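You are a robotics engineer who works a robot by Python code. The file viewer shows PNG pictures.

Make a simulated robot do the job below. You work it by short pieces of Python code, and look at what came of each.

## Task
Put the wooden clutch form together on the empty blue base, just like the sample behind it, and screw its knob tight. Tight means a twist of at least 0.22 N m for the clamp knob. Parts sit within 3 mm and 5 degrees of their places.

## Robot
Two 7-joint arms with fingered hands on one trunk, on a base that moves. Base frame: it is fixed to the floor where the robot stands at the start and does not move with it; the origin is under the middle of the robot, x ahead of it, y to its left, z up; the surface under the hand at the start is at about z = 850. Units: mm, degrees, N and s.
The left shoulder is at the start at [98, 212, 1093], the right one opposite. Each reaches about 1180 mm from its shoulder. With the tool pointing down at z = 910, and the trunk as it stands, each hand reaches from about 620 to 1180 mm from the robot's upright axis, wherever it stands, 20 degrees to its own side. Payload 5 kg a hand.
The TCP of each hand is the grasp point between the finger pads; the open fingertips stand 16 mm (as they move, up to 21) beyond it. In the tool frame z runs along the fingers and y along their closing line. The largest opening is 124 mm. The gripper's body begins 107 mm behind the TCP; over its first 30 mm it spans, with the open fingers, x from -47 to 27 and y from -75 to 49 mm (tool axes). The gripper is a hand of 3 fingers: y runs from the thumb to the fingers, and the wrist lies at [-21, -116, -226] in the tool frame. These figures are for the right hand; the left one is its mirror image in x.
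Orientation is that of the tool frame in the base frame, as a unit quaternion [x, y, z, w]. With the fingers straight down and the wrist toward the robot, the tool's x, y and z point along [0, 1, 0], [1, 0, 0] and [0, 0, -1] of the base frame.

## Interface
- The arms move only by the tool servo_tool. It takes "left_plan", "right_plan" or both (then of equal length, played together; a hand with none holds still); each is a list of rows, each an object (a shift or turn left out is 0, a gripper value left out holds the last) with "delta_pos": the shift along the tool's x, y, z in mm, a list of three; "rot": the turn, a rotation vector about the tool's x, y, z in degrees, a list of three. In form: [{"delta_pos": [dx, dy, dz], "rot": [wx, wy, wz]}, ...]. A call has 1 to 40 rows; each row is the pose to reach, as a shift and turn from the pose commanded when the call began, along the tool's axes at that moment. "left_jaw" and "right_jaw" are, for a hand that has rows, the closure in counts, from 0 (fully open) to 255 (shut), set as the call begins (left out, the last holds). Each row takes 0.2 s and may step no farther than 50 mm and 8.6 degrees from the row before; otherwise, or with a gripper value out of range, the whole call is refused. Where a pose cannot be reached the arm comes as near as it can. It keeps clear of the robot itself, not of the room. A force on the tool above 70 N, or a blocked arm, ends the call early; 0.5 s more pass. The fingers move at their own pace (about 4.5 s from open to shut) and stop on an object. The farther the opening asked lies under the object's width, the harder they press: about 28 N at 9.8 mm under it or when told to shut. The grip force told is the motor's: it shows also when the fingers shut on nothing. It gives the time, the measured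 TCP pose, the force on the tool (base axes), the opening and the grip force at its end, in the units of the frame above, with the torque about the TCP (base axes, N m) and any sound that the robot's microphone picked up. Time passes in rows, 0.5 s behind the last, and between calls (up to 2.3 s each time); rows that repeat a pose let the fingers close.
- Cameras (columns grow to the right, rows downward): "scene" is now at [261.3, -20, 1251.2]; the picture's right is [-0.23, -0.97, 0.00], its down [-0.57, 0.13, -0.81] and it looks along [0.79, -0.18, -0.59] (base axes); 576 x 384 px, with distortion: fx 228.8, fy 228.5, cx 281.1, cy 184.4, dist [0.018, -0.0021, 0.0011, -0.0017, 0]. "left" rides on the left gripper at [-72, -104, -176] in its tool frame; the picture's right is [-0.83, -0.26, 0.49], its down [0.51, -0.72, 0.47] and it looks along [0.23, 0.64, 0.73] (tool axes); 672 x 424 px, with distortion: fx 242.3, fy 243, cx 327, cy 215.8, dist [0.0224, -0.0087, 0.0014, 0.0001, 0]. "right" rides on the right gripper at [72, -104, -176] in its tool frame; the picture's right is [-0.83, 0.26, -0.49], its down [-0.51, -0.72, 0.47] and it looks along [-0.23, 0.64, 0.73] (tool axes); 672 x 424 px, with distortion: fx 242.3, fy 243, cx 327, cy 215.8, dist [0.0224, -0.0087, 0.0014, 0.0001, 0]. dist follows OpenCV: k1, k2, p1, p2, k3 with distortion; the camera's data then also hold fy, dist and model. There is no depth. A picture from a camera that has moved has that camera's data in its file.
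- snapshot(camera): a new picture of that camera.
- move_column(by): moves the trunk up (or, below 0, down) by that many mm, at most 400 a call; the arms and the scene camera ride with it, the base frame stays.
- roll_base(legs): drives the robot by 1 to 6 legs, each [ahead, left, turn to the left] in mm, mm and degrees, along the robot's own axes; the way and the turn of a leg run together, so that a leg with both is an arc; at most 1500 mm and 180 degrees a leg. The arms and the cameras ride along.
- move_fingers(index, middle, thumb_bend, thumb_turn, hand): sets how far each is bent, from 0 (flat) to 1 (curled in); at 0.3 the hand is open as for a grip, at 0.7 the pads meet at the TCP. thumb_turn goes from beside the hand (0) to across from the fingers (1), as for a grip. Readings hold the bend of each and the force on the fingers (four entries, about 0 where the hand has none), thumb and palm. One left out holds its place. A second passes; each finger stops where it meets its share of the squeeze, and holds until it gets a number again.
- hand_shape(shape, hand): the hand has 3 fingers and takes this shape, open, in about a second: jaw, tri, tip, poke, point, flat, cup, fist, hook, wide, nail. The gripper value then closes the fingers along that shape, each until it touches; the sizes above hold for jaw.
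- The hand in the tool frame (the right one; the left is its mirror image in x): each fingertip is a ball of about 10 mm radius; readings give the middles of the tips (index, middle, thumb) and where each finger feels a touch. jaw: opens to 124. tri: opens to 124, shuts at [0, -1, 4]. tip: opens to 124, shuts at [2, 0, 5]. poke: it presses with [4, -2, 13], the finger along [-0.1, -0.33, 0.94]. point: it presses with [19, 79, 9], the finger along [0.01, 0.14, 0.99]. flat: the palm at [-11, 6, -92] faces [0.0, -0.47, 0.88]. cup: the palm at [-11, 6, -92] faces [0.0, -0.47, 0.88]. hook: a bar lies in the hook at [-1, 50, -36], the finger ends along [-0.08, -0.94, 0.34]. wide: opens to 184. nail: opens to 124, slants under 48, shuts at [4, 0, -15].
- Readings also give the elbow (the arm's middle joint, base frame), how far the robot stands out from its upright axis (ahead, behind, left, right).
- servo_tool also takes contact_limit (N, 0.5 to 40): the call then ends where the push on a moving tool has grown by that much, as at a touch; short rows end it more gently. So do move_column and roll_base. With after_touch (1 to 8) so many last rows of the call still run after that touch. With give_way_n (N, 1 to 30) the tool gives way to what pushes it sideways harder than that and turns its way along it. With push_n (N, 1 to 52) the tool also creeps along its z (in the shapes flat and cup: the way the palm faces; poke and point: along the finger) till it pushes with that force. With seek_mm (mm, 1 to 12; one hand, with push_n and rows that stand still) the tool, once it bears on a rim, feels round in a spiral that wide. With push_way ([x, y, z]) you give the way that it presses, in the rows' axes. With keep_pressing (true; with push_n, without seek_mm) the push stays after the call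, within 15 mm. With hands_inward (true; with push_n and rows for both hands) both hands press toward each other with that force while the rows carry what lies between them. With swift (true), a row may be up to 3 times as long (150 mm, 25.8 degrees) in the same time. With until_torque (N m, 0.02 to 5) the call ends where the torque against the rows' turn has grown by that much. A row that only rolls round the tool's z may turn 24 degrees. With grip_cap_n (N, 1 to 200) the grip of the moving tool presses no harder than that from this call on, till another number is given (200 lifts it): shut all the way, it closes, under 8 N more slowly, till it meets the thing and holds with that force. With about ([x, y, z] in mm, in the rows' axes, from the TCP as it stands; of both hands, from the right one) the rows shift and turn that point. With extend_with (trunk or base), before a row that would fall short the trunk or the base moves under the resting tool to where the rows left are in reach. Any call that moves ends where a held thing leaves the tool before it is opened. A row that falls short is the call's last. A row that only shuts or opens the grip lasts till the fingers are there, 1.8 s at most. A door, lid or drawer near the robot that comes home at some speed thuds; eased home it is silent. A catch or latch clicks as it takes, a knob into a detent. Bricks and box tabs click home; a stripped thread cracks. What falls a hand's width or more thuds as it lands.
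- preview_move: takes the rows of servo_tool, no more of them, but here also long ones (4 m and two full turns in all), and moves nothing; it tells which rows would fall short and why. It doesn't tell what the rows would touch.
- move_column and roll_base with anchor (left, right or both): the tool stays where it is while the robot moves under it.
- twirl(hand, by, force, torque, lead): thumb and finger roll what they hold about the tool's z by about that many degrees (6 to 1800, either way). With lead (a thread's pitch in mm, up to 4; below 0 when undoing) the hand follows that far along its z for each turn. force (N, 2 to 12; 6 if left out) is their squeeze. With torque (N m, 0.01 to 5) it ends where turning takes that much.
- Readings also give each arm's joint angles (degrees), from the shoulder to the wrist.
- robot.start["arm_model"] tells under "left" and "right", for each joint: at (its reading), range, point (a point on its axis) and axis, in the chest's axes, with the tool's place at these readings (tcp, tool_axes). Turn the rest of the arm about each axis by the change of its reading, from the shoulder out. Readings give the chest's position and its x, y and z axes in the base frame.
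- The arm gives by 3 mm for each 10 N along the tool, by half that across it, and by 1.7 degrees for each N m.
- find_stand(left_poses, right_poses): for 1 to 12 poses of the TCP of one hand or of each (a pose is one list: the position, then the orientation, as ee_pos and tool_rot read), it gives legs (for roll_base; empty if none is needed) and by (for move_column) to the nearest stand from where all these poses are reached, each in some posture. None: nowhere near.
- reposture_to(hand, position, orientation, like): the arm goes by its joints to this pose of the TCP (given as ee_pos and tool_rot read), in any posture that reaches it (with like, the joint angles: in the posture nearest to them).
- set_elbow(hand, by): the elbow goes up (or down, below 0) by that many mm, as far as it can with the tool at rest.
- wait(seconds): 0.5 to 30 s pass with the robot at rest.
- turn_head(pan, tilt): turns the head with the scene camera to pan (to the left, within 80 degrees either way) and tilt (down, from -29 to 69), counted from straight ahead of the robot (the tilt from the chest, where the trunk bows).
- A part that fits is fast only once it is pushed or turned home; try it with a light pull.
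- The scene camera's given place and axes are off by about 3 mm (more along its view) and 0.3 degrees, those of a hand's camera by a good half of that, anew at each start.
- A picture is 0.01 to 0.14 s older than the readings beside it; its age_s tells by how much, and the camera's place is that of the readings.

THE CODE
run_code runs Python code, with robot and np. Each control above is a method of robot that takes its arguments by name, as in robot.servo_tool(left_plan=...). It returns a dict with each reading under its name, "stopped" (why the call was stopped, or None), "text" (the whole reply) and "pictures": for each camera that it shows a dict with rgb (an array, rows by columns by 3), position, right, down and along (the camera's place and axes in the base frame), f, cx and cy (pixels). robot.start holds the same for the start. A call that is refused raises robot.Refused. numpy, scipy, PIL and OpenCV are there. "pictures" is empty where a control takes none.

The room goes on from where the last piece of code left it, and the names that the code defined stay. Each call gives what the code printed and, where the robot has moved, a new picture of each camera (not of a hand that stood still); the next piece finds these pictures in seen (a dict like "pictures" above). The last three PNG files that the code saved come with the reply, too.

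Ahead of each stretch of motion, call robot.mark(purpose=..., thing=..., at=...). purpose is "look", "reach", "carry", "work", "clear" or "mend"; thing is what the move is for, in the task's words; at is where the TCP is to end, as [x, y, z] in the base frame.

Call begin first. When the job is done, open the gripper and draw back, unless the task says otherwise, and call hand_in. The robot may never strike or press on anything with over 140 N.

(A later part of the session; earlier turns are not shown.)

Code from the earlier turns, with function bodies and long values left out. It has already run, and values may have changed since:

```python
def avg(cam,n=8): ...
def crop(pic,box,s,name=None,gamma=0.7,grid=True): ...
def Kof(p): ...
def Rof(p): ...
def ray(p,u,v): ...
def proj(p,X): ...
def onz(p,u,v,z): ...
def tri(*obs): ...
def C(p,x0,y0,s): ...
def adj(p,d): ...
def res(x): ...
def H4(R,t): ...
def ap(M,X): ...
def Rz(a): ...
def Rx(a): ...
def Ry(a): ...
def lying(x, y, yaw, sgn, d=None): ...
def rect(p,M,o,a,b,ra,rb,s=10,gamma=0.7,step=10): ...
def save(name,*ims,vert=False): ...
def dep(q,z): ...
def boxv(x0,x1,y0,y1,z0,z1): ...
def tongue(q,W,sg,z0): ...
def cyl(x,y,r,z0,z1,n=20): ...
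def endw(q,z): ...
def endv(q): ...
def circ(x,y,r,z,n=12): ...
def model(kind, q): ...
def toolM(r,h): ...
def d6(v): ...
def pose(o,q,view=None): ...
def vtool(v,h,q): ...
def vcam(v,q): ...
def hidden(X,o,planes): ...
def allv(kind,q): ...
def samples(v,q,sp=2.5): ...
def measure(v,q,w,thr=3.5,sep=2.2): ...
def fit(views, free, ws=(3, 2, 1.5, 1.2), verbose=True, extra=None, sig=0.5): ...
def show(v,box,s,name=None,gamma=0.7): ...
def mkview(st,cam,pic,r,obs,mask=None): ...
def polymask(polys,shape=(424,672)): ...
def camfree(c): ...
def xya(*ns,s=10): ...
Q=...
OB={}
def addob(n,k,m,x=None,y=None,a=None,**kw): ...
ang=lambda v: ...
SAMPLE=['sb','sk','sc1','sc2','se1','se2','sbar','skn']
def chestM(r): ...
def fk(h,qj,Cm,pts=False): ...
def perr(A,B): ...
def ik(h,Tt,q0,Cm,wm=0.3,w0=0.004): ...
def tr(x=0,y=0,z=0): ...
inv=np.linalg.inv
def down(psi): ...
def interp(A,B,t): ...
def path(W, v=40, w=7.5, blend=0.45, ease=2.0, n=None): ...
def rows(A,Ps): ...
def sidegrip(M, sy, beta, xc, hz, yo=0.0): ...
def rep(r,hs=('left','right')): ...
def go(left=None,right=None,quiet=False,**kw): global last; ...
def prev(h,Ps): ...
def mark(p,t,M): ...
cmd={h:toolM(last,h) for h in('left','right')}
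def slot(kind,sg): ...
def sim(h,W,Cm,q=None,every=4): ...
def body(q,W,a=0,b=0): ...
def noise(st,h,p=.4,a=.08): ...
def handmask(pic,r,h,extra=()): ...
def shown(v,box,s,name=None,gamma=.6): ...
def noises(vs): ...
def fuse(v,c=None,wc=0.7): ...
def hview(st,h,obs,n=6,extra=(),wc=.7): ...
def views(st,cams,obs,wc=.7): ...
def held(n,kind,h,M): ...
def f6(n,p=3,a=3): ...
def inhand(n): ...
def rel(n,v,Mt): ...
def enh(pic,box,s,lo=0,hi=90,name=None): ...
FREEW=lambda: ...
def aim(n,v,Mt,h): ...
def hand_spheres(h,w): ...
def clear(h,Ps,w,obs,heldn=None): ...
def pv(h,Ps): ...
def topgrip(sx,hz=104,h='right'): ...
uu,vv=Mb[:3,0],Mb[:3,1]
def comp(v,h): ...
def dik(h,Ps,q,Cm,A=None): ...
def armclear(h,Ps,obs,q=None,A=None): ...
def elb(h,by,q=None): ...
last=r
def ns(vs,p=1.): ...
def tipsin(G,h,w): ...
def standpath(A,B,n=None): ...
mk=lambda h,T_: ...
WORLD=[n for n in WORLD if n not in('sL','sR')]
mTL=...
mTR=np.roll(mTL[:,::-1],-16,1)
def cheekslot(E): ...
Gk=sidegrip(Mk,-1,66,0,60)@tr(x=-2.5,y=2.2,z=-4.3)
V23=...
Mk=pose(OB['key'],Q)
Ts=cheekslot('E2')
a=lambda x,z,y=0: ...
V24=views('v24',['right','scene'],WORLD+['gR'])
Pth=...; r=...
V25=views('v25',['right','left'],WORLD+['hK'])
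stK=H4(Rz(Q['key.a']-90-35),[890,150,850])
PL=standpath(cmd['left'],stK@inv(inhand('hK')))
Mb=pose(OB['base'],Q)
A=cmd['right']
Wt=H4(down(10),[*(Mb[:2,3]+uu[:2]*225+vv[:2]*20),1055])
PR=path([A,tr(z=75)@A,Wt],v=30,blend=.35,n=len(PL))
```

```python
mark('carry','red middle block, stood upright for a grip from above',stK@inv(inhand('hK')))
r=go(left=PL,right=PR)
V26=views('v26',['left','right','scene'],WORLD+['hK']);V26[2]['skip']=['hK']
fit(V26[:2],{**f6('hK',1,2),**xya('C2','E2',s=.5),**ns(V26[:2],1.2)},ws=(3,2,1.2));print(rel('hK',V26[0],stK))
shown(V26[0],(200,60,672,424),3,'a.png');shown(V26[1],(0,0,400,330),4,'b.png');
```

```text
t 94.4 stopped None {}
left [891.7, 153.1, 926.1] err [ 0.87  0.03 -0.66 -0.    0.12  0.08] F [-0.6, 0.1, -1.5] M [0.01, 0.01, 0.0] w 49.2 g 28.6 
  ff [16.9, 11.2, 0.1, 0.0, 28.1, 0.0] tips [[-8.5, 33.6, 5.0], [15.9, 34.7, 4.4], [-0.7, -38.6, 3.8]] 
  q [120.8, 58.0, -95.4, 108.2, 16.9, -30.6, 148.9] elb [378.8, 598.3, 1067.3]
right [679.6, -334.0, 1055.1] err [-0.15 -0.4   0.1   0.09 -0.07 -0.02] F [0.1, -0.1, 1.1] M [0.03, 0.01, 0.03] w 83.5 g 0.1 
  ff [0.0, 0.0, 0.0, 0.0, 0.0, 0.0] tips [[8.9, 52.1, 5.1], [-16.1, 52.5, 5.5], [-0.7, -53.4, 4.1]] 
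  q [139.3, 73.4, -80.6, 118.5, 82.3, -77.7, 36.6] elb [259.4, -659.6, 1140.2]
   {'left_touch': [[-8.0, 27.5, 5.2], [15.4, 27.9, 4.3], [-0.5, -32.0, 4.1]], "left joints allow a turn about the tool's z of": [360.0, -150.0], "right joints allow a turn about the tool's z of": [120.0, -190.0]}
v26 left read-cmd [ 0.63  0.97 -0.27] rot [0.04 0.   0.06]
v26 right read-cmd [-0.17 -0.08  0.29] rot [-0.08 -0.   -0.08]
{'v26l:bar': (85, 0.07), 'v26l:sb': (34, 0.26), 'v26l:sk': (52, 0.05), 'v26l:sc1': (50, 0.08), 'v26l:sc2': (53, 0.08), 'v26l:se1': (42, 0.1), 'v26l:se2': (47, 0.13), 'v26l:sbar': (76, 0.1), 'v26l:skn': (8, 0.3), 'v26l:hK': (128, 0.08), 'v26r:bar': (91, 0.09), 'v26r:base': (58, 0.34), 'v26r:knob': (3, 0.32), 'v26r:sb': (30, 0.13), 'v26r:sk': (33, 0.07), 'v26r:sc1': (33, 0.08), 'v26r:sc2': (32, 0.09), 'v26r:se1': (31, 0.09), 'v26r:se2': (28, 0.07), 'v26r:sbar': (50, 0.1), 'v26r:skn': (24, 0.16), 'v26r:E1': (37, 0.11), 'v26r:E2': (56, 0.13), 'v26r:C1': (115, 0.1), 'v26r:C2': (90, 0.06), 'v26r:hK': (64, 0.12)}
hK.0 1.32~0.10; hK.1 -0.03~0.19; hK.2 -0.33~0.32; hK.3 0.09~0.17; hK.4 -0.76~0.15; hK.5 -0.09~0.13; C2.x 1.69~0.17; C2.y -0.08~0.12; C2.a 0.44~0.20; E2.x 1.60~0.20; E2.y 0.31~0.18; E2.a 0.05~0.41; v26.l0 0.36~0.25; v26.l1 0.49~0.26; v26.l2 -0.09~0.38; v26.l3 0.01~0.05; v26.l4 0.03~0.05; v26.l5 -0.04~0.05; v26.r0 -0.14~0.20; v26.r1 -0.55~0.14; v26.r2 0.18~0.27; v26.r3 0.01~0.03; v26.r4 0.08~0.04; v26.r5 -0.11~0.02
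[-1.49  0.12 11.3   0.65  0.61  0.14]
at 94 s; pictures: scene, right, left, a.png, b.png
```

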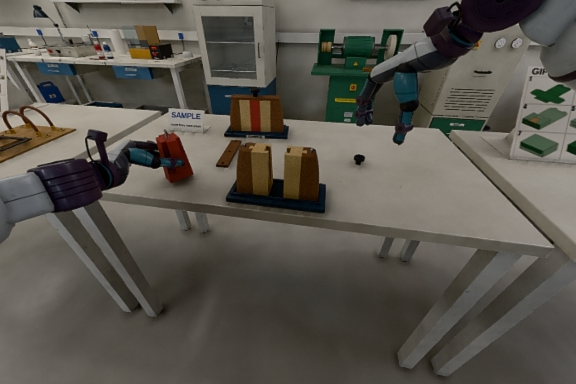

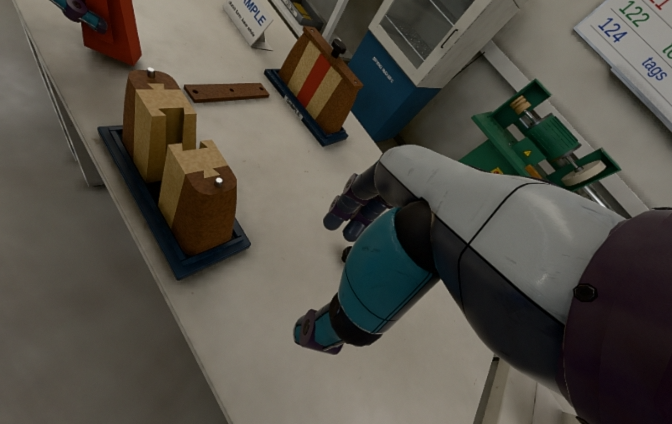

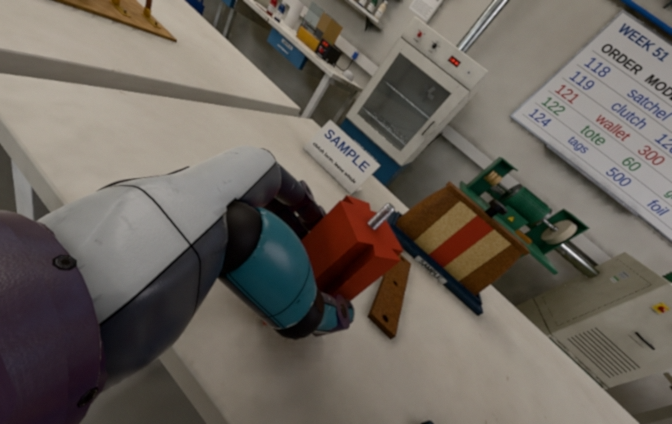

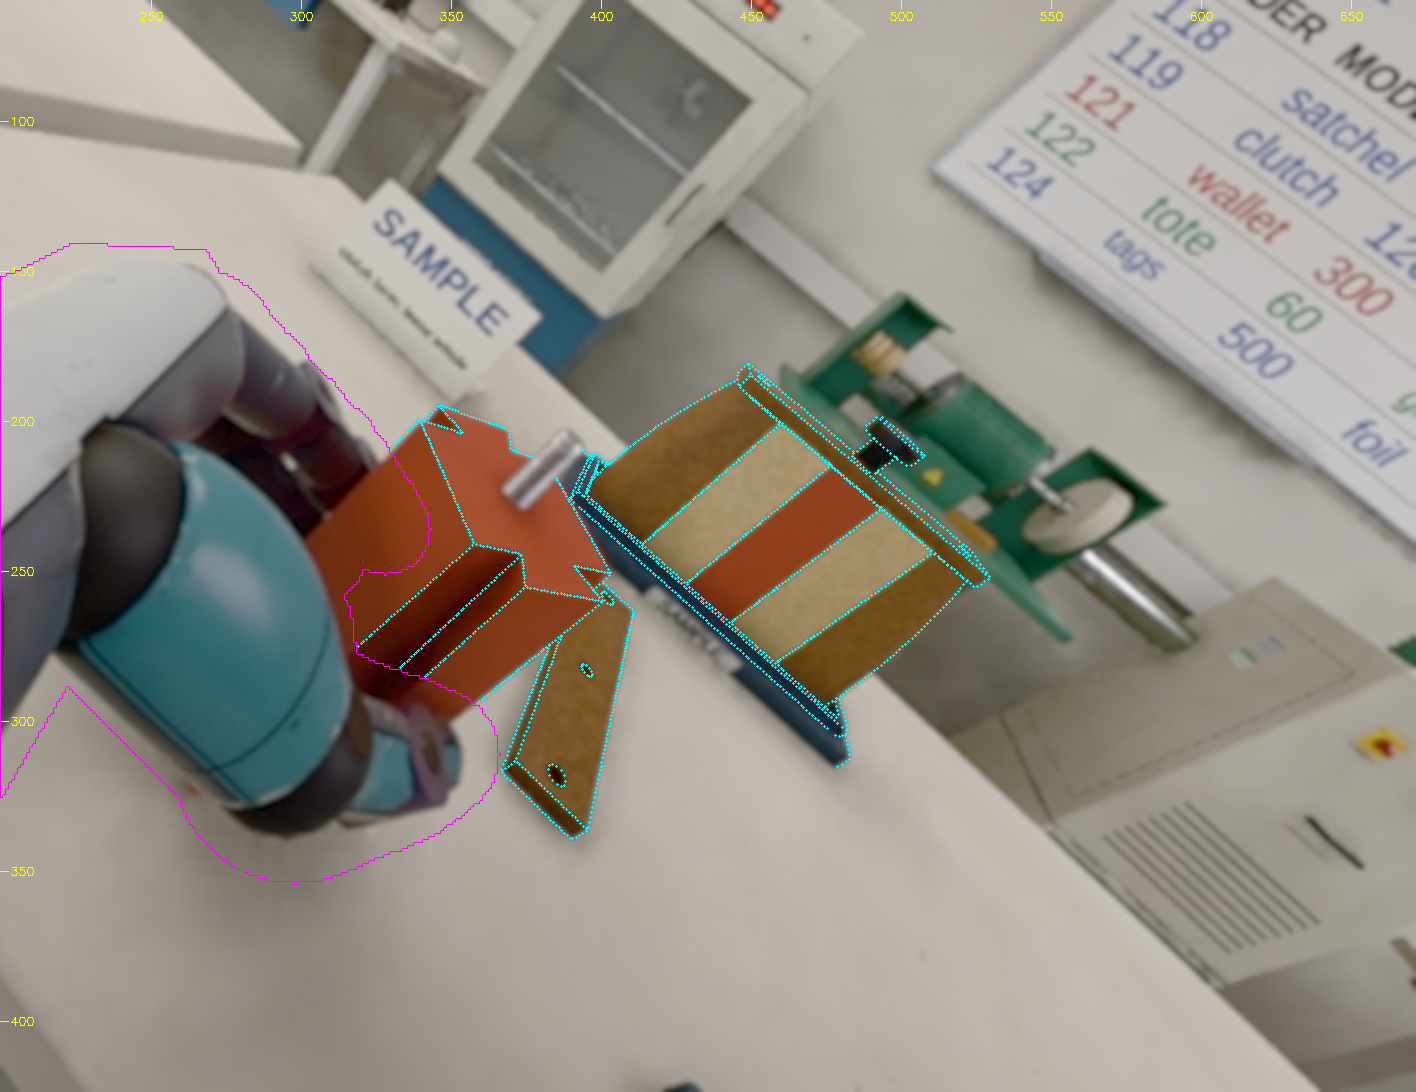

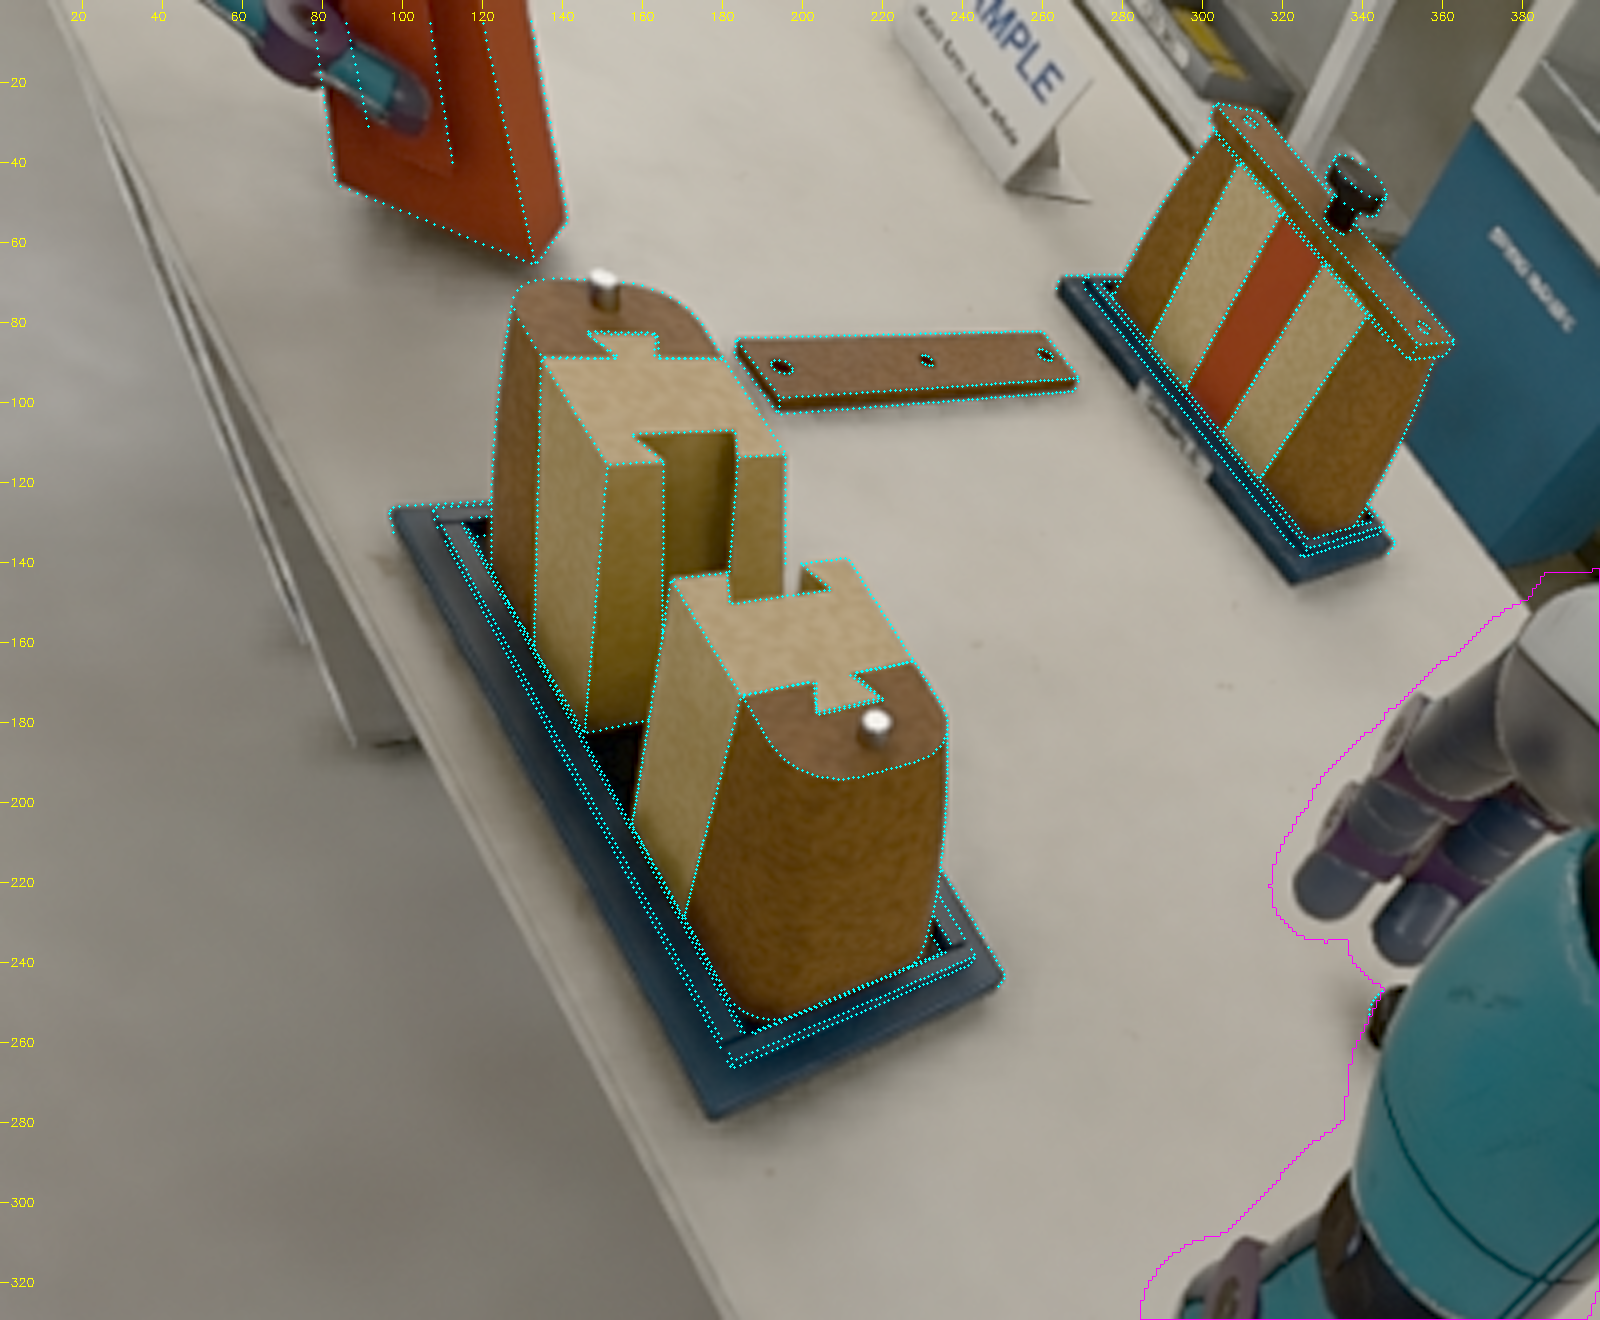

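```python
TL=aim('hK',V26[0],stK,'left')
r=go(left=[tr(z=4)@interp(cmd['left'],TL,.5)]+[tr(z=z)@TL for z in(6,3,.5,-1.9)])
if not r['stopped'] and r['left_wrist_force'][2]>-.9:
    mark('clear','red middle block',tr(z=80)@TL)
    r=go(left=[cmd['left']],left_jaw=58)
    addob('sK','key','flat',890,150,Q['key.a']-125);WORLD.append('sK')
    V27=views('v27',['left','right'],WORLD)
    fit(V27,{**xya('sK',s=2),**ns(V27)},verbose=False);print([round(Q['sK.'+k],2) for k in 'xya'])
    h='left';GK2=topgrip(-1,98,'left');B=comp(V27[0],h)@pose(OB['sK'],Q)@GK2;A=cmd[h];print(comp(V27[0],h)[:3,3])
    U=H4(down(ang(A[:3,1])),B[:3,3]+[0,0,48]);m=interp(A,U,.6);m[:3,3]=U[:3,3]
    Pth=path([A,m,tr(z=35)@interp(m,B,.9),B],v=25,n=20,blend=.4);clear(h,Pth,95,WORLD);q=armclear(h,Pth,WORLD)
    Ts=slot('key',1)@GK2;more=path([B,tr(z=160)@B,tr(z=150)@Ts,Ts]);armclear(h,more,['E1','E2']+SAMPLE,q,B);pv(h,Pth+more)
```

```text
t 95.8 stopped None {}
left [891.4, 152.2, 914.6] err [ 0.95  0.05  1.03 -0.16  0.09  0.24] F [1.0, 0.2, 1.7] M [0.08, -0.09, -0.02] w 49.2 g 28.2 
  ff [17.2, 11.7, 0.1, 0.0, 27.7, 0.0] tips [[-8.5, 33.6, 5.0], [15.9, 34.7, 4.4], [-0.7, -38.6, 3.8]] 
  q [119.9, 57.7, -95.4, 107.8, 17.1, -30.7, 148.7] elb [381.2, 596.5, 1063.6]
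   {'left_touch': [[-8.6, 27.6, 4.7], [15.8, 28.4, 5.3], [0.5, -32.0, 3.7]], "left joints allow a turn about the tool's z of": [360.0, -150.0]}
t 98.3 stopped None {}
left [891.4, 152.2, 914.5] err [0.95 0.05 0.93 0.03 0.28 0.15] F [0.0, 0.3, 0.0] M [0.0, -0.02, -0.05] w 94.6 g 0.1 
  ff [0.0, 0.0, 0.0, 0.0, 0.0, 0.1] tips [[-8.7, 55.9, 4.6], [17.3, 56.6, 4.9], [-0.2, -59.6, 3.3]] 
  q [120.0, 57.7, -95.5, 107.8, 17.5, -30.7, 148.4] elb [381.6, 595.8, 1060.2]
   {'left_mean force': [0.39, 0.09, 0.22], 'right_mean force': [-0.18, 0.1, -0.06], "left joints allow a turn about the tool's z of": [360.0, -150.0]}
v27 left read-cmd [1.18 0.33 1.46] rot [-0.06  0.16  0.24]
v27 right read-cmd [-0.58  0.02  0.32] rot [-0.09  0.02 -0.12]
[889.99, 149.0, -150.92]
[-0.51  0.11 -0.89]
left 20 {'sK': (6.4, 'row', 2, 's', 5), 'table': 38.9}
 arm {} lowest 941 q [137.  41. -98.  79. 115. -57. -28.] margin [19. 64. 34. 36. 49. 58. 26.] elb [ 476.  497. 1163.]
 arm {} lowest 1108 q [ 158.   19. -116.  104.   80.  -51.   69.] margin [  7.  42.  31.  40.  46.  49. 103.] elb [ 499.  338. 1323.]
every row is in reach
at 98 s; pictures: scene, left
```

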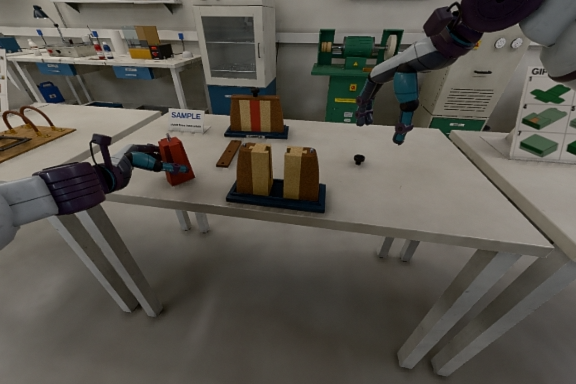

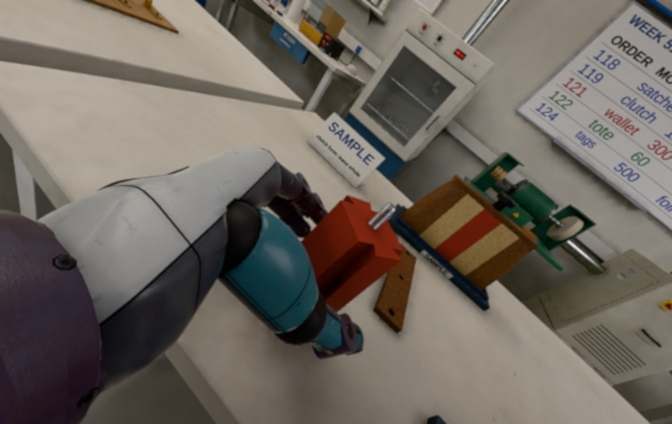

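```python
mark('reach','red middle block of the clutch form',B)
r=go(left=Pth)
V28=views('v28',['left','right'],WORLD)
fit(V28,{**xya('sK',s=2),**ns(V28)},verbose=False);print([round(Q['sK.'+k],2) for k in 'xya'])
tp=ap(inv(pose(OB['sK'],Q))@vtool(V28[0],'left',Q),last['left_fingertips']);print(tp)
if abs(tp[:2,0].mean())<3 and abs(tp[0,1]+tp[2,1])<6:
    r=go(left=[cmd['left']],left_jaw=255)
    held('gK','key','left',tr(y=-1)@inv(vtool(V28[0],'left',Q))@pose(OB['sK'],Q));WORLD.remove('sK')
    V29=views('v29',['left','right'],WORLD+['gK'])
    fit(V29,{**f6('gK',1.,1.5),**ns(V29)})
    shown(V29[0],(260,200,420,360),6,'a.png');
```

```text
t 102.7 stopped None {}
left [886.4, 145.6, 952.7] err [-1.04 -1.    0.94 -0.19 -0.17 -0.12] F [-0.8, 0.6, 1.0] M [-0.02, 0.04, 0.02] w 94.7 g 0.2 
  ff [0.1, 0.0, 0.0, 0.1, 0.0, 0.1] tips [[-8.7, 55.9, 4.6], [17.3, 56.6, 4.9], [-0.2, -59.6, 3.3]] 
  q [136.9, 40.8, -97.9, 78.6, 115.1, -57.5, -28.4] elb [476.6, 496.9, 1163.8]
   {"left joints allow a turn about the tool's z of": [90.0, -210.0]}
v28 left read-cmd [-1.03 -0.92  0.87] rot [-0.07 -0.1  -0.07]
v28 right read-cmd [-0.76 -0.23  0.08] rot [-0.08  0.   -0.13]
[890.1, 149.17, -150.88]
[[ 13.02  56.49  97.59]
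 [-12.98  57.25  97.29]
 [  4.24 -58.99  98.75]]
t 105.2 stopped None {}
left [886.9, 145.8, 952.4] err [-0.54 -0.8   0.64 -0.22 -0.06  0.1 ] F [1.1, 0.0, 0.9] M [0.02, -0.02, -0.03] w 44.6 g 28.2 
  ff [16.0, 9.6, 0.1, 0.0, 25.6, 0.0] tips [[-8.1, 31.0, 5.4], [15.3, 31.7, 6.0], [0.1, -34.8, 3.3]] 
  q [136.9, 40.8, -97.9, 78.6, 115.1, -57.4, -28.3] elb [476.6, 496.9, 1163.8]
   {'left_mean force': [0.07, -0.07, 0.09], 'left_touch': [[-9.2, 24.9, 5.1], [14.4, 24.4, 6.4], [-1.0, -28.0, 3.4]], 'right_mean force': [-0.07, 0.09, 0.13], "left joints allow a turn about the tool's z of": [90.0, -210.0]}
v29 left read-cmd [-0.53 -0.74  0.59] rot [-0.13 -0.09  0.05]
v29 right read-cmd [-0.58  0.06 -0.03] rot [-0.09  0.02 -0.12]
{'v29l:bar': (47, 0.08), 'v29l:base': (132, 0.38), 'v29l:knob': (30, 0.14), 'v29l:sb': (21, 0.18), 'v29l:sk': (24, 0.08), 'v29l:sc1': (38, 0.1), 'v29l:sc2': (10, 0.06), 'v29l:se1': (38, 0.09), 'v29l:se2': (4, 0.1), 'v29l:sbar': (69, 0.19), 'v29l:skn': (27, 0.29), 'v29l:E1': (102, 0.16), 'v29l:E2': (6, 0.14), 'v29l:C1': (96, 0.09), 'v29l:C2': (33, 0.17), 'v29l:gK': (102, 0.09), 'v29r:bar': (91, 0.09), 'v29r:base': (60, 0.32), 'v29r:knob': (4, 0.35), 'v29r:sb': (37, 0.08), 'v29r:sk': (33, 0.05), 'v29r:sc1': (33, 0.07), 'v29r:sc2': (32, 0.07), 'v29r:se1': (30, 0.08), 'v29r:se2': (28, 0.06), 'v29r:sbar': (50, 0.11), 'v29r:skn': (24, 0.15), 'v29r:E1': (37, 0.1), 'v29r:E2': (56, 0.12), 'v29r:C1': (114, 0.11), 'v29r:C2': (91, 0.07), 'v29r:gK': (73, 0.08)}
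gK.0 -0.87~0.11; gK.1 0.39~0.19; gK.2 -0.17~0.33; gK.3 0.10~0.12; gK.4 -0.02~0.11; gK.5 0.34~0.21; v29.l0 0.40~0.13; v29.l1 -0.45~0.09; v29.l2 0.13~0.14; v29.l3 0.03~0.03; v29.l4 -0.07~0.02; v29.l5 0.03~0.02; v29.r0 0.00~0.13; v29.r1 -0.79~0.12; v29.r2 -0.12~0.22; v29.r3 0.01~0.02; v29.r4 0.08~0.03; v29.r5 -0.12~0.01
at 105 s; pictures: scene, left, a.png
```

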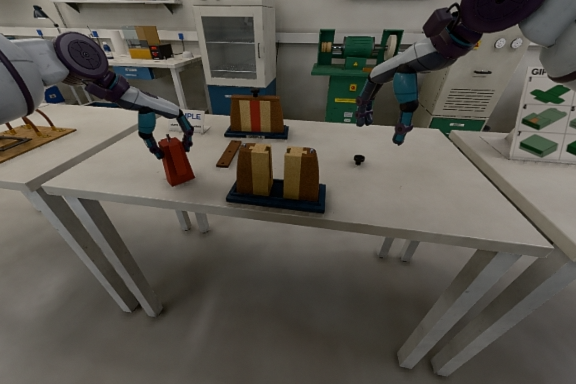

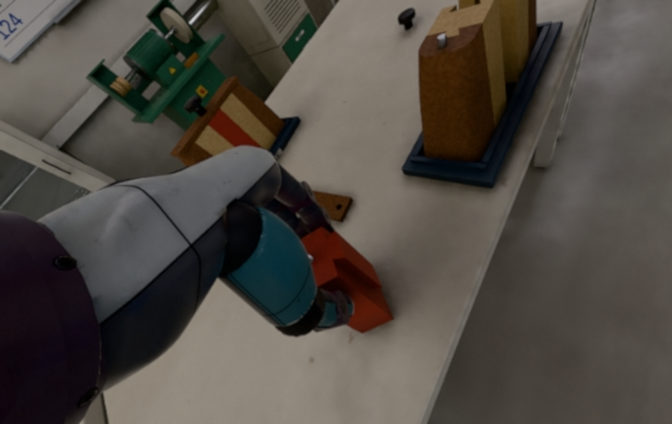

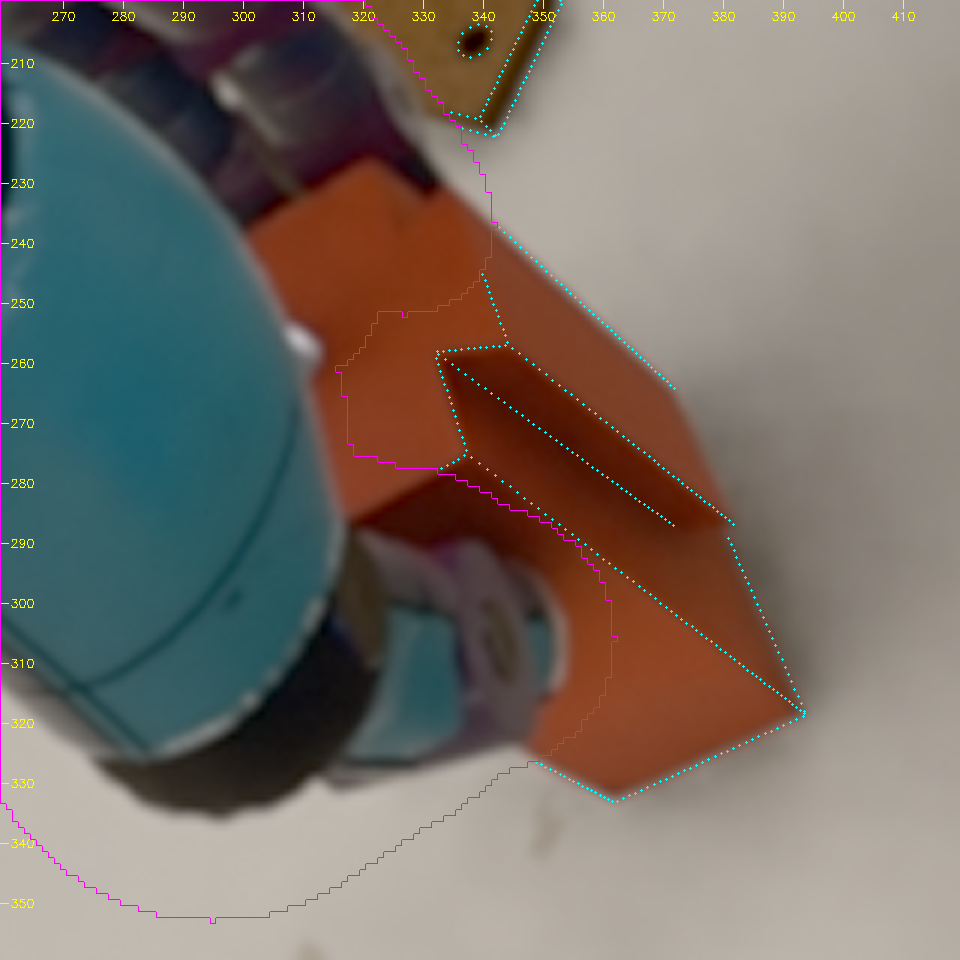

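```python
def keyslot():
    a=ap(pose(OB['C1'],Q),[-Q['Wc']/2,0,0]);b=ap(pose(OB['C2'],Q),[-Q['Wc']/2,0,0]);print('gap',Rz(-Q['base.a'])@(b-a))
    return H4(Rz(Q['base.a']+(Q['C1.a']+Q['C2.a'])/2*.7),(a+b)/2)
Ts=keyslot();A=cmd['left'];ih=inv(inhand('gK'));Hv=Ts@tr(z=132)@ih
Pth=path([A,tr(z=165)@interp(A,Hv,.12),Ts@tr(z=166)@ih,Hv],v=30,blend=.4)
clear('left',Pth[:-3],53,WORLD,'gK');pv('left',Pth)
mark('carry','red middle block of the clutch form',Ts@ih)
r=go(left=Pth)
V30=views('v30',['left','right','scene'],WORLD+['gK'])
mTK=mTL&~polymask([[(304,232),(321,222),(331,228),(336,229),(344,237),(340,250)]]);V30[0]['mask']=mTK;V30[0]['skip']=SAMPLE
shown(V30[0],(260,180,560,424),5,'a.png',.5);shown(V30[2],(200,60,350,220),7,'b.png');shown(V30[1],(60,0,300,290),4,'c.png');
```

```text
gap [41.09 -0.81  0.  ]
left 15 {'E1': (33.0, 'row', 14, 's', 470), 'table': 2.0}
every row is in reach
t 109.3 stopped None {}
left [750.8, -124.9, 1099.3] err [ 1.16 -1.29 -0.5   0.33 -0.06 -0.03] F [-0.8, -0.8, -2.4] M [-0.03, 0.03, 0.01] w 42.8 g 27.8 
  ff [17.2, 9.3, 0.1, 0.0, 26.6, 0.0] tips [[-8.1, 31.0, 5.4], [15.3, 31.7, 6.0], [-1.2, -35.0, 4.1]] 
  q [151.4, 22.1, -93.6, 98.1, 83.3, -71.4, 57.8] elb [510.1, 356.2, 1290.3]
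   {'left_touch': [[-8.6, 26.3, 6.1], [14.7, 25.0, 5.9], [-1.5, -26.8, 4.5]], "left joints allow a turn about the tool's z of": [150.0, -150.0]}
v30 left read-cmd [ 0.49 -1.1   0.09] rot [ 0.36 -0.08 -0.07]
v30 right read-cmd [-0.59 -0.13 -0.09] rot [-0.09  0.03 -0.12]
at 109 s; pictures: scene, left, a.png, b.png, c.png
```

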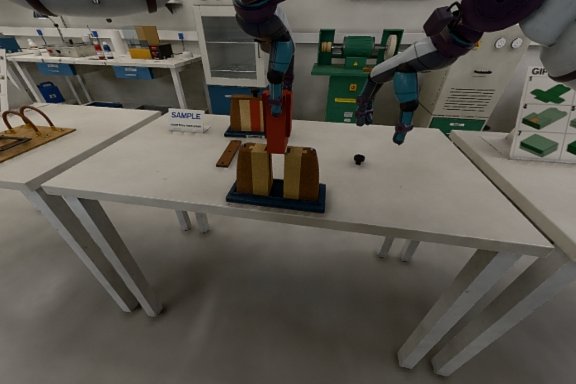

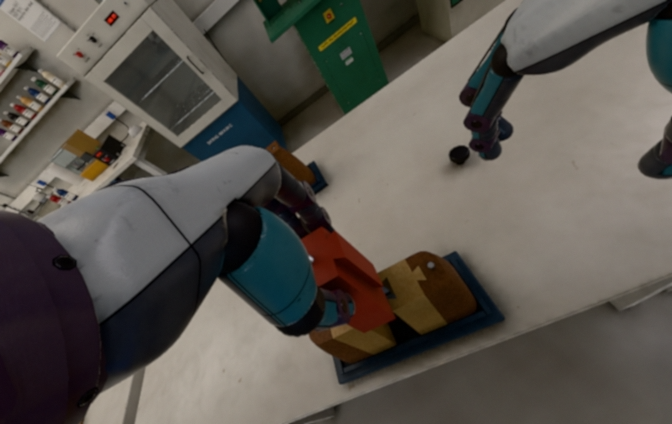

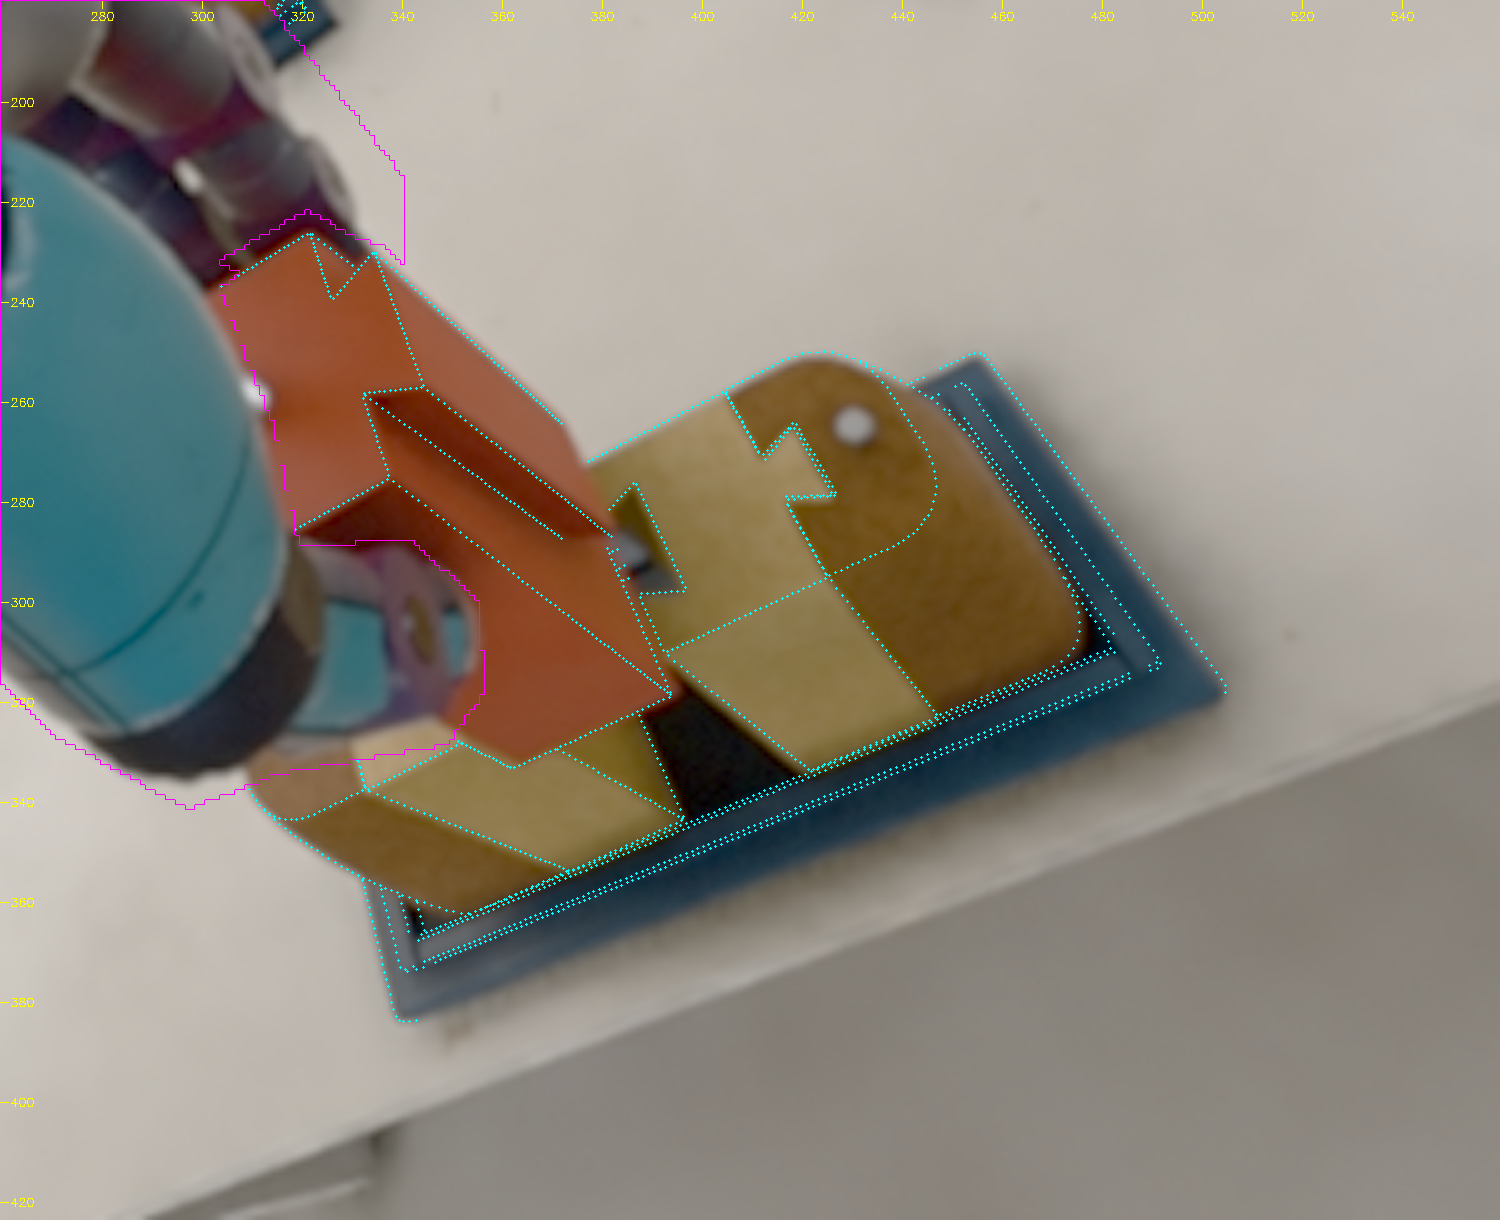

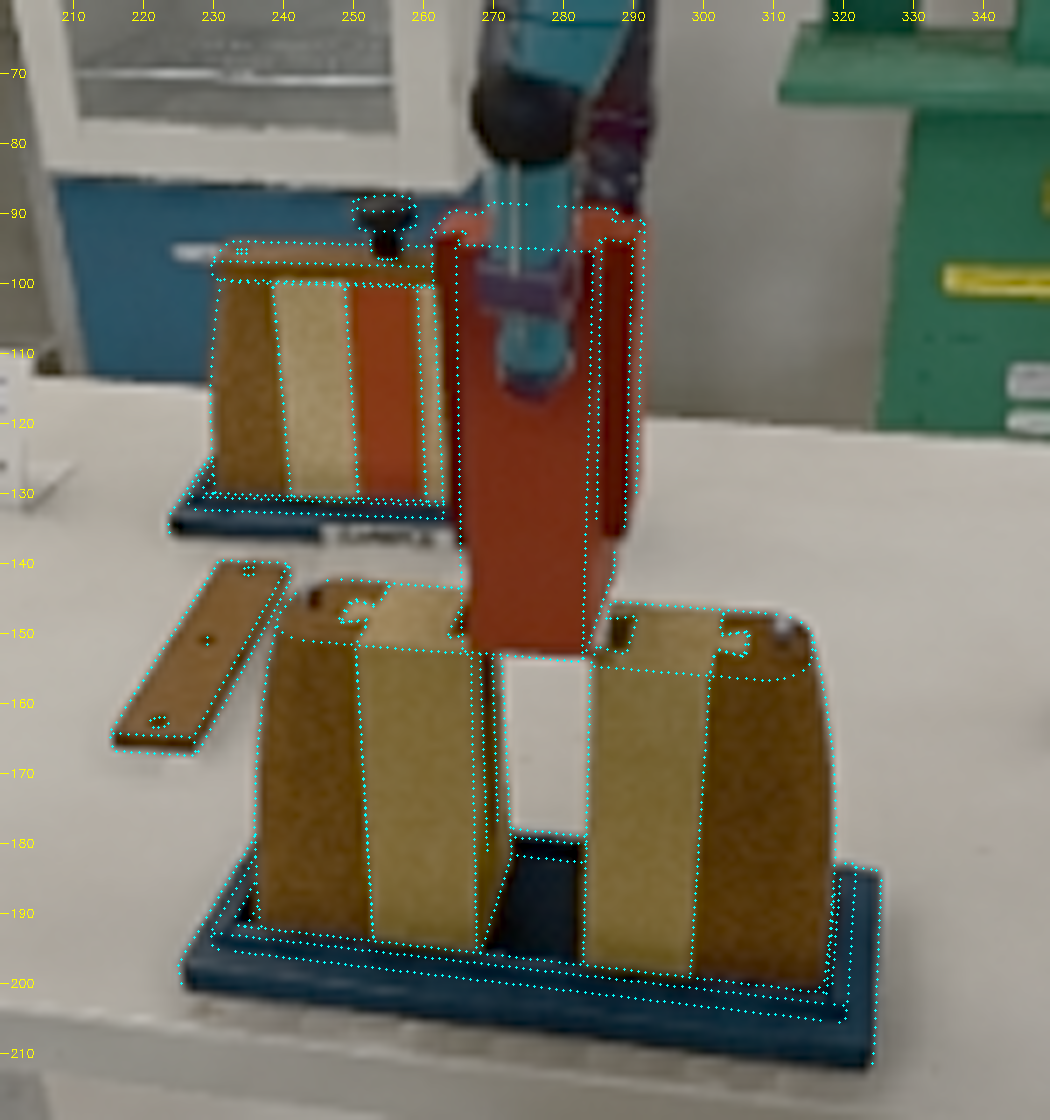

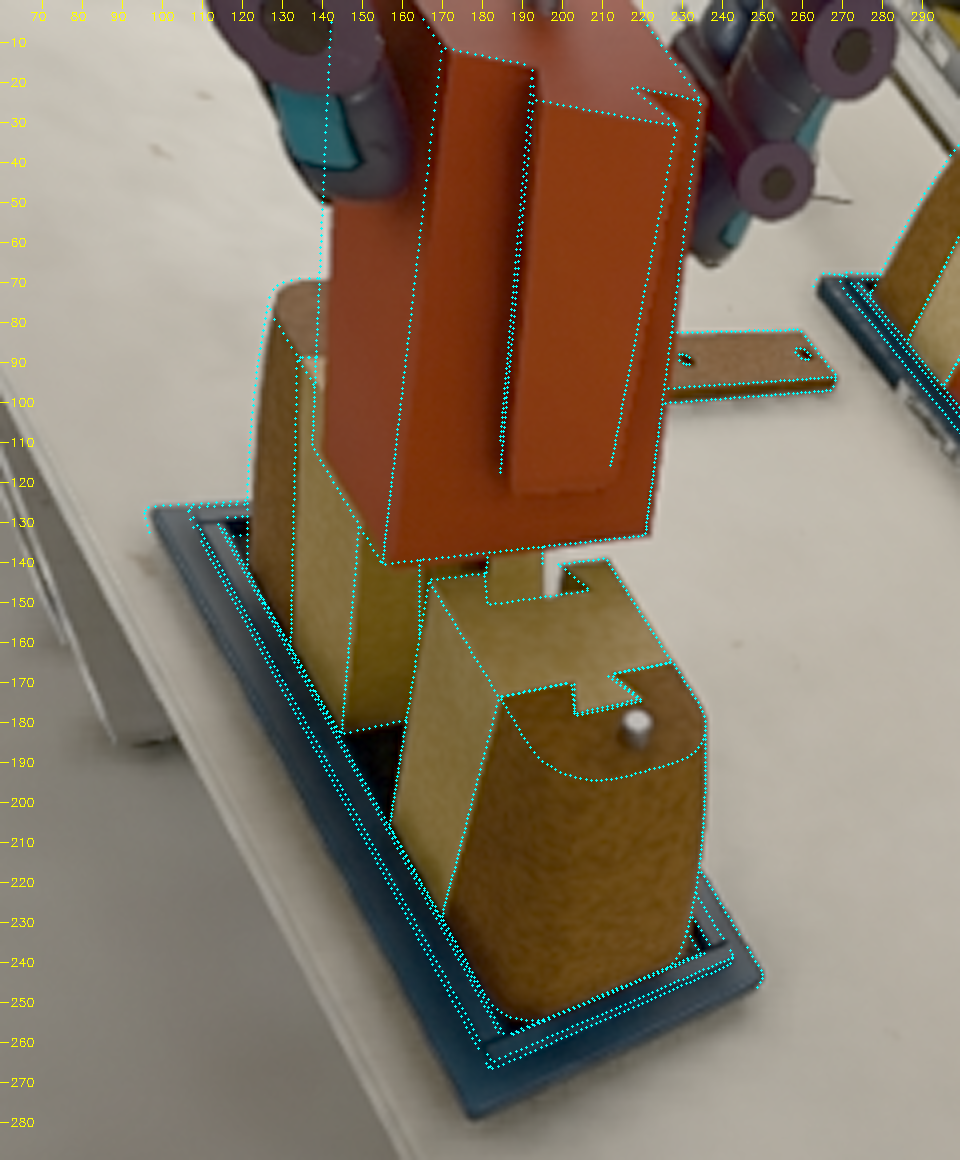

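```python
V30[1]['mask']=polymask([[(105,0),(160,0),(166,45),(150,55),(130,52)],[(225,0),(290,0),(290,25),(265,55),(236,70),(238,28)]])
V30[2]['mask']=polymask([[(230,0),(300,0),(295,89),(283,89),(283,118),(268,118),(267,88),(262,60)],[(350,0),(576,0),(576,150),(350,150)]],(384,576))
fit(V30,{**f6('gK',1,1.5),**xya('C1','C2','E1','E2',s=.2),**ns(V30,1.5)},ws=(4,2.5,1.5,1.2));Ts=keyslot();print(rel('gK',V30[0],Ts))
shown(V30[1],(110,0,260,200),6,'c.png');
```

```text
{'v30l:base': (61, 0.08), 'v30l:knob': (20, 0.13), 'v30l:E1': (16, 0.12), 'v30l:E2': (37, 0.15), 'v30l:C1': (39, 0.06), 'v30l:C2': (70, 0.06), 'v30l:gK': (120, 0.09), 'v30r:bar': (47, 0.08), 'v30r:base': (59, 0.3), 'v30r:knob': (11, 0.25), 'v30r:sb': (33, 0.11), 'v30r:sk': (33, 0.05), 'v30r:sc1': (33, 0.05), 'v30r:sc2': (32, 0.05), 'v30r:se1': (30, 0.06), 'v30r:se2': (28, 0.05), 'v30r:sbar': (50, 0.09), 'v30r:skn': (22, 0.14), 'v30r:E1': (19, 0.14), 'v30r:E2': (48, 0.12), 'v30r:C1': (52, 0.11), 'v30r:C2': (87, 0.07), 'v30r:gK': (184, 0.11), 'v30s:bar': (15, 0.04), 'v30s:base': (58, 0.11), 'v30s:knob': (16, 0.12), 'v30s:sb': (12, 0.09), 'v30s:sk': (24, 0.07), 'v30s:sc1': (11, 0.05), 'v30s:sc2': (24, 0.09), 'v30s:se2': (18, 0.13), 'v30s:sbar': (22, 0.2), 'v30s:skn': (3, 0.29), 'v30s:E1': (36, 0.07), 'v30s:E2': (26, 0.16), 'v30s:C1': (33, 0.07), 'v30s:C2': (44, 0.07), 'v30s:gK': (44, 0.14)}
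gK.0 -1.30~0.11; gK.1 0.33~0.16; gK.2 0.02~0.27; gK.3 0.01~0.08; gK.4 -0.53~0.08; gK.5 -0.31~0.15; C1.x 0.61~0.14; C1.y 0.22~0.12; C1.a 1.25~0.15; C2.x 1.67~0.11; C2.y -0.09~0.11; C2.a 0.38~0.13; E1.x 0.78~0.15; E1.y 0.06~0.14; E1.a 1.02~0.19; E2.x 1.51~0.13; E2.y 0.28~0.14; E2.a 0.09~0.18; v30.l0 -0.41~0.18; v30.l1 0.18~0.19; v30.l2 -0.22~0.25; v30.l3 -0.06~0.05; v30.l4 -0.06~0.05; v30.l5 -0.05~0.05; v30.r0 0.12~0.16; v30.r1 -0.56~0.16; v30.r2 0.03~0.28; v30.r3 0.02~0.03; v30.r4 0.05~0.04; v30.r5 -0.11~0.02; v30.s0 0.29~0.38; v30.s1 0.34~0.44; v30.s2 -0.07~0.49; v30.s3 0.00~0.04; v30.s4 -0.02~0.03; v30.s5 -0.02~0.05
gap [41.1  -0.87  0.  ]
[  1.49   0.44 132.03   0.08  -0.2    0.65]
at 109 s; pictures: c.png
```

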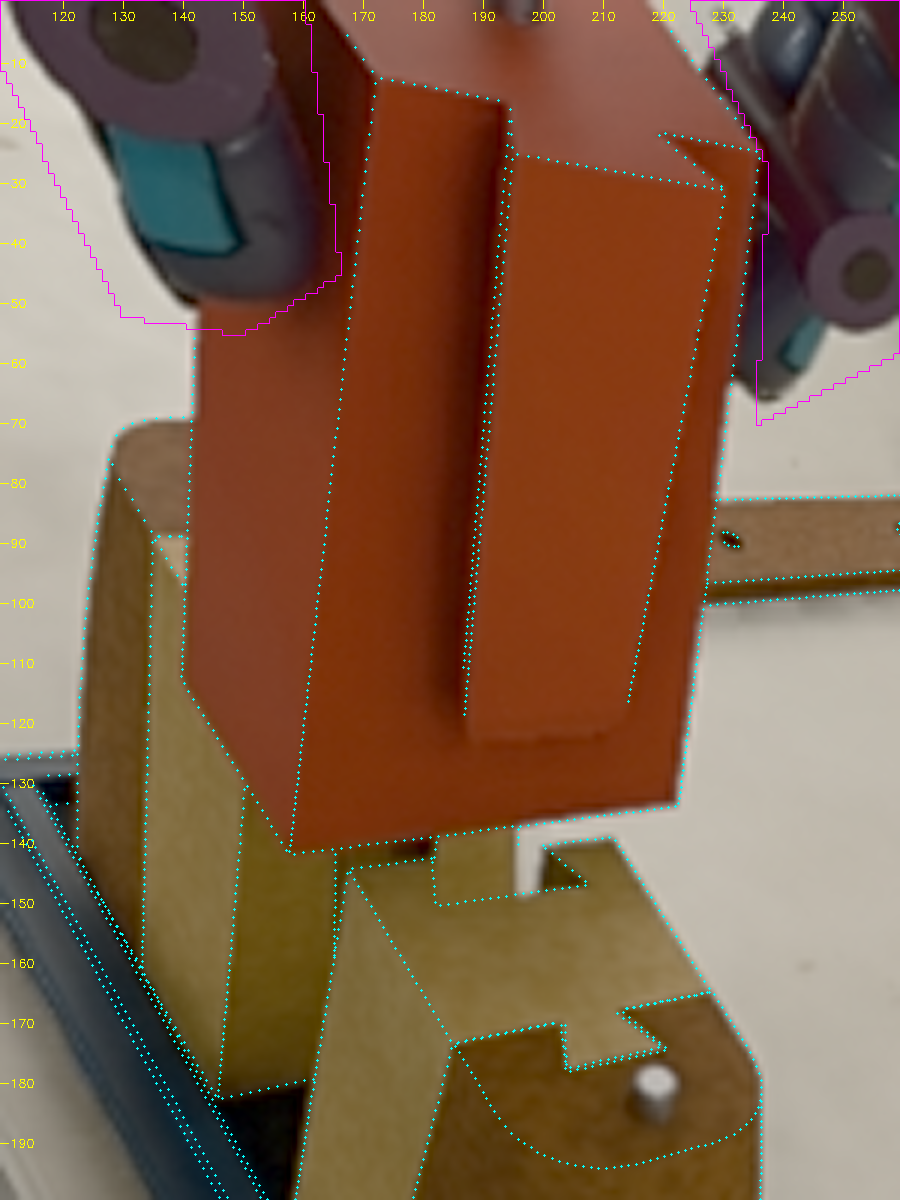

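```python
Ts=Ts@H4(Rz(.2),[0,0,0])
T1=aim('gK',V30[0],Ts@tr(z=127),'left')
r=go(left=[interp(cmd['left'],T1,.6),T1])
def reviews(st,old,wc=.7):
    vs=views(st,[v['cam'] for v in old],old[0]['obs'],wc)
    for a,b in zip(vs,old):
        a['mask']=b['mask'];a['skip']=b.get('skip',())
    return vs
V31=reviews('v31',V30);V31[1]['mask']=V30[1]['mask']|np.roll(V30[1]['mask'],8,0)
fit(V31,{**f6('gK',.5,1),**ns(V31,1.5)},ws=(3,1.5,1.2),verbose=False);print(rel('gK',V31[0],Ts))
```

```text
t 110.0 stopped None {}
left [751.1, -122.4, 1094.0] err [ 1.31  0.04 -0.76  0.12 -0.06 -0.16] F [-0.6, 0.1, -2.6] M [0.0, -0.02, 0.01] w 42.8 g 27.5 
  ff [17.2, 9.5, 0.1, 0.0, 26.5, 0.0] tips [[-8.1, 31.0, 5.4], [15.3, 31.7, 6.0], [-1.2, -35.0, 4.1]] 
  q [151.4, 22.2, -94.3, 98.4, 83.4, -70.5, 57.5] elb [508.3, 361.6, 1289.5]
   {'left_touch': [[-8.6, 24.0, 6.5], [15.1, 24.7, 5.7], [-1.2, -27.6, 4.3]], "left joints allow a turn about the tool's z of": [150.0, -150.0]}
v31 left read-cmd [ 0.82  0.12 -0.03] rot [ 0.12  0.02 -0.19]
v31 right read-cmd [-0.48 -0.03 -0.03] rot [-0.08  0.02 -0.12]
[  0.22   0.34 126.73  -0.03  -0.19  -0.18]
at 110 s; pictures: scene, left
```

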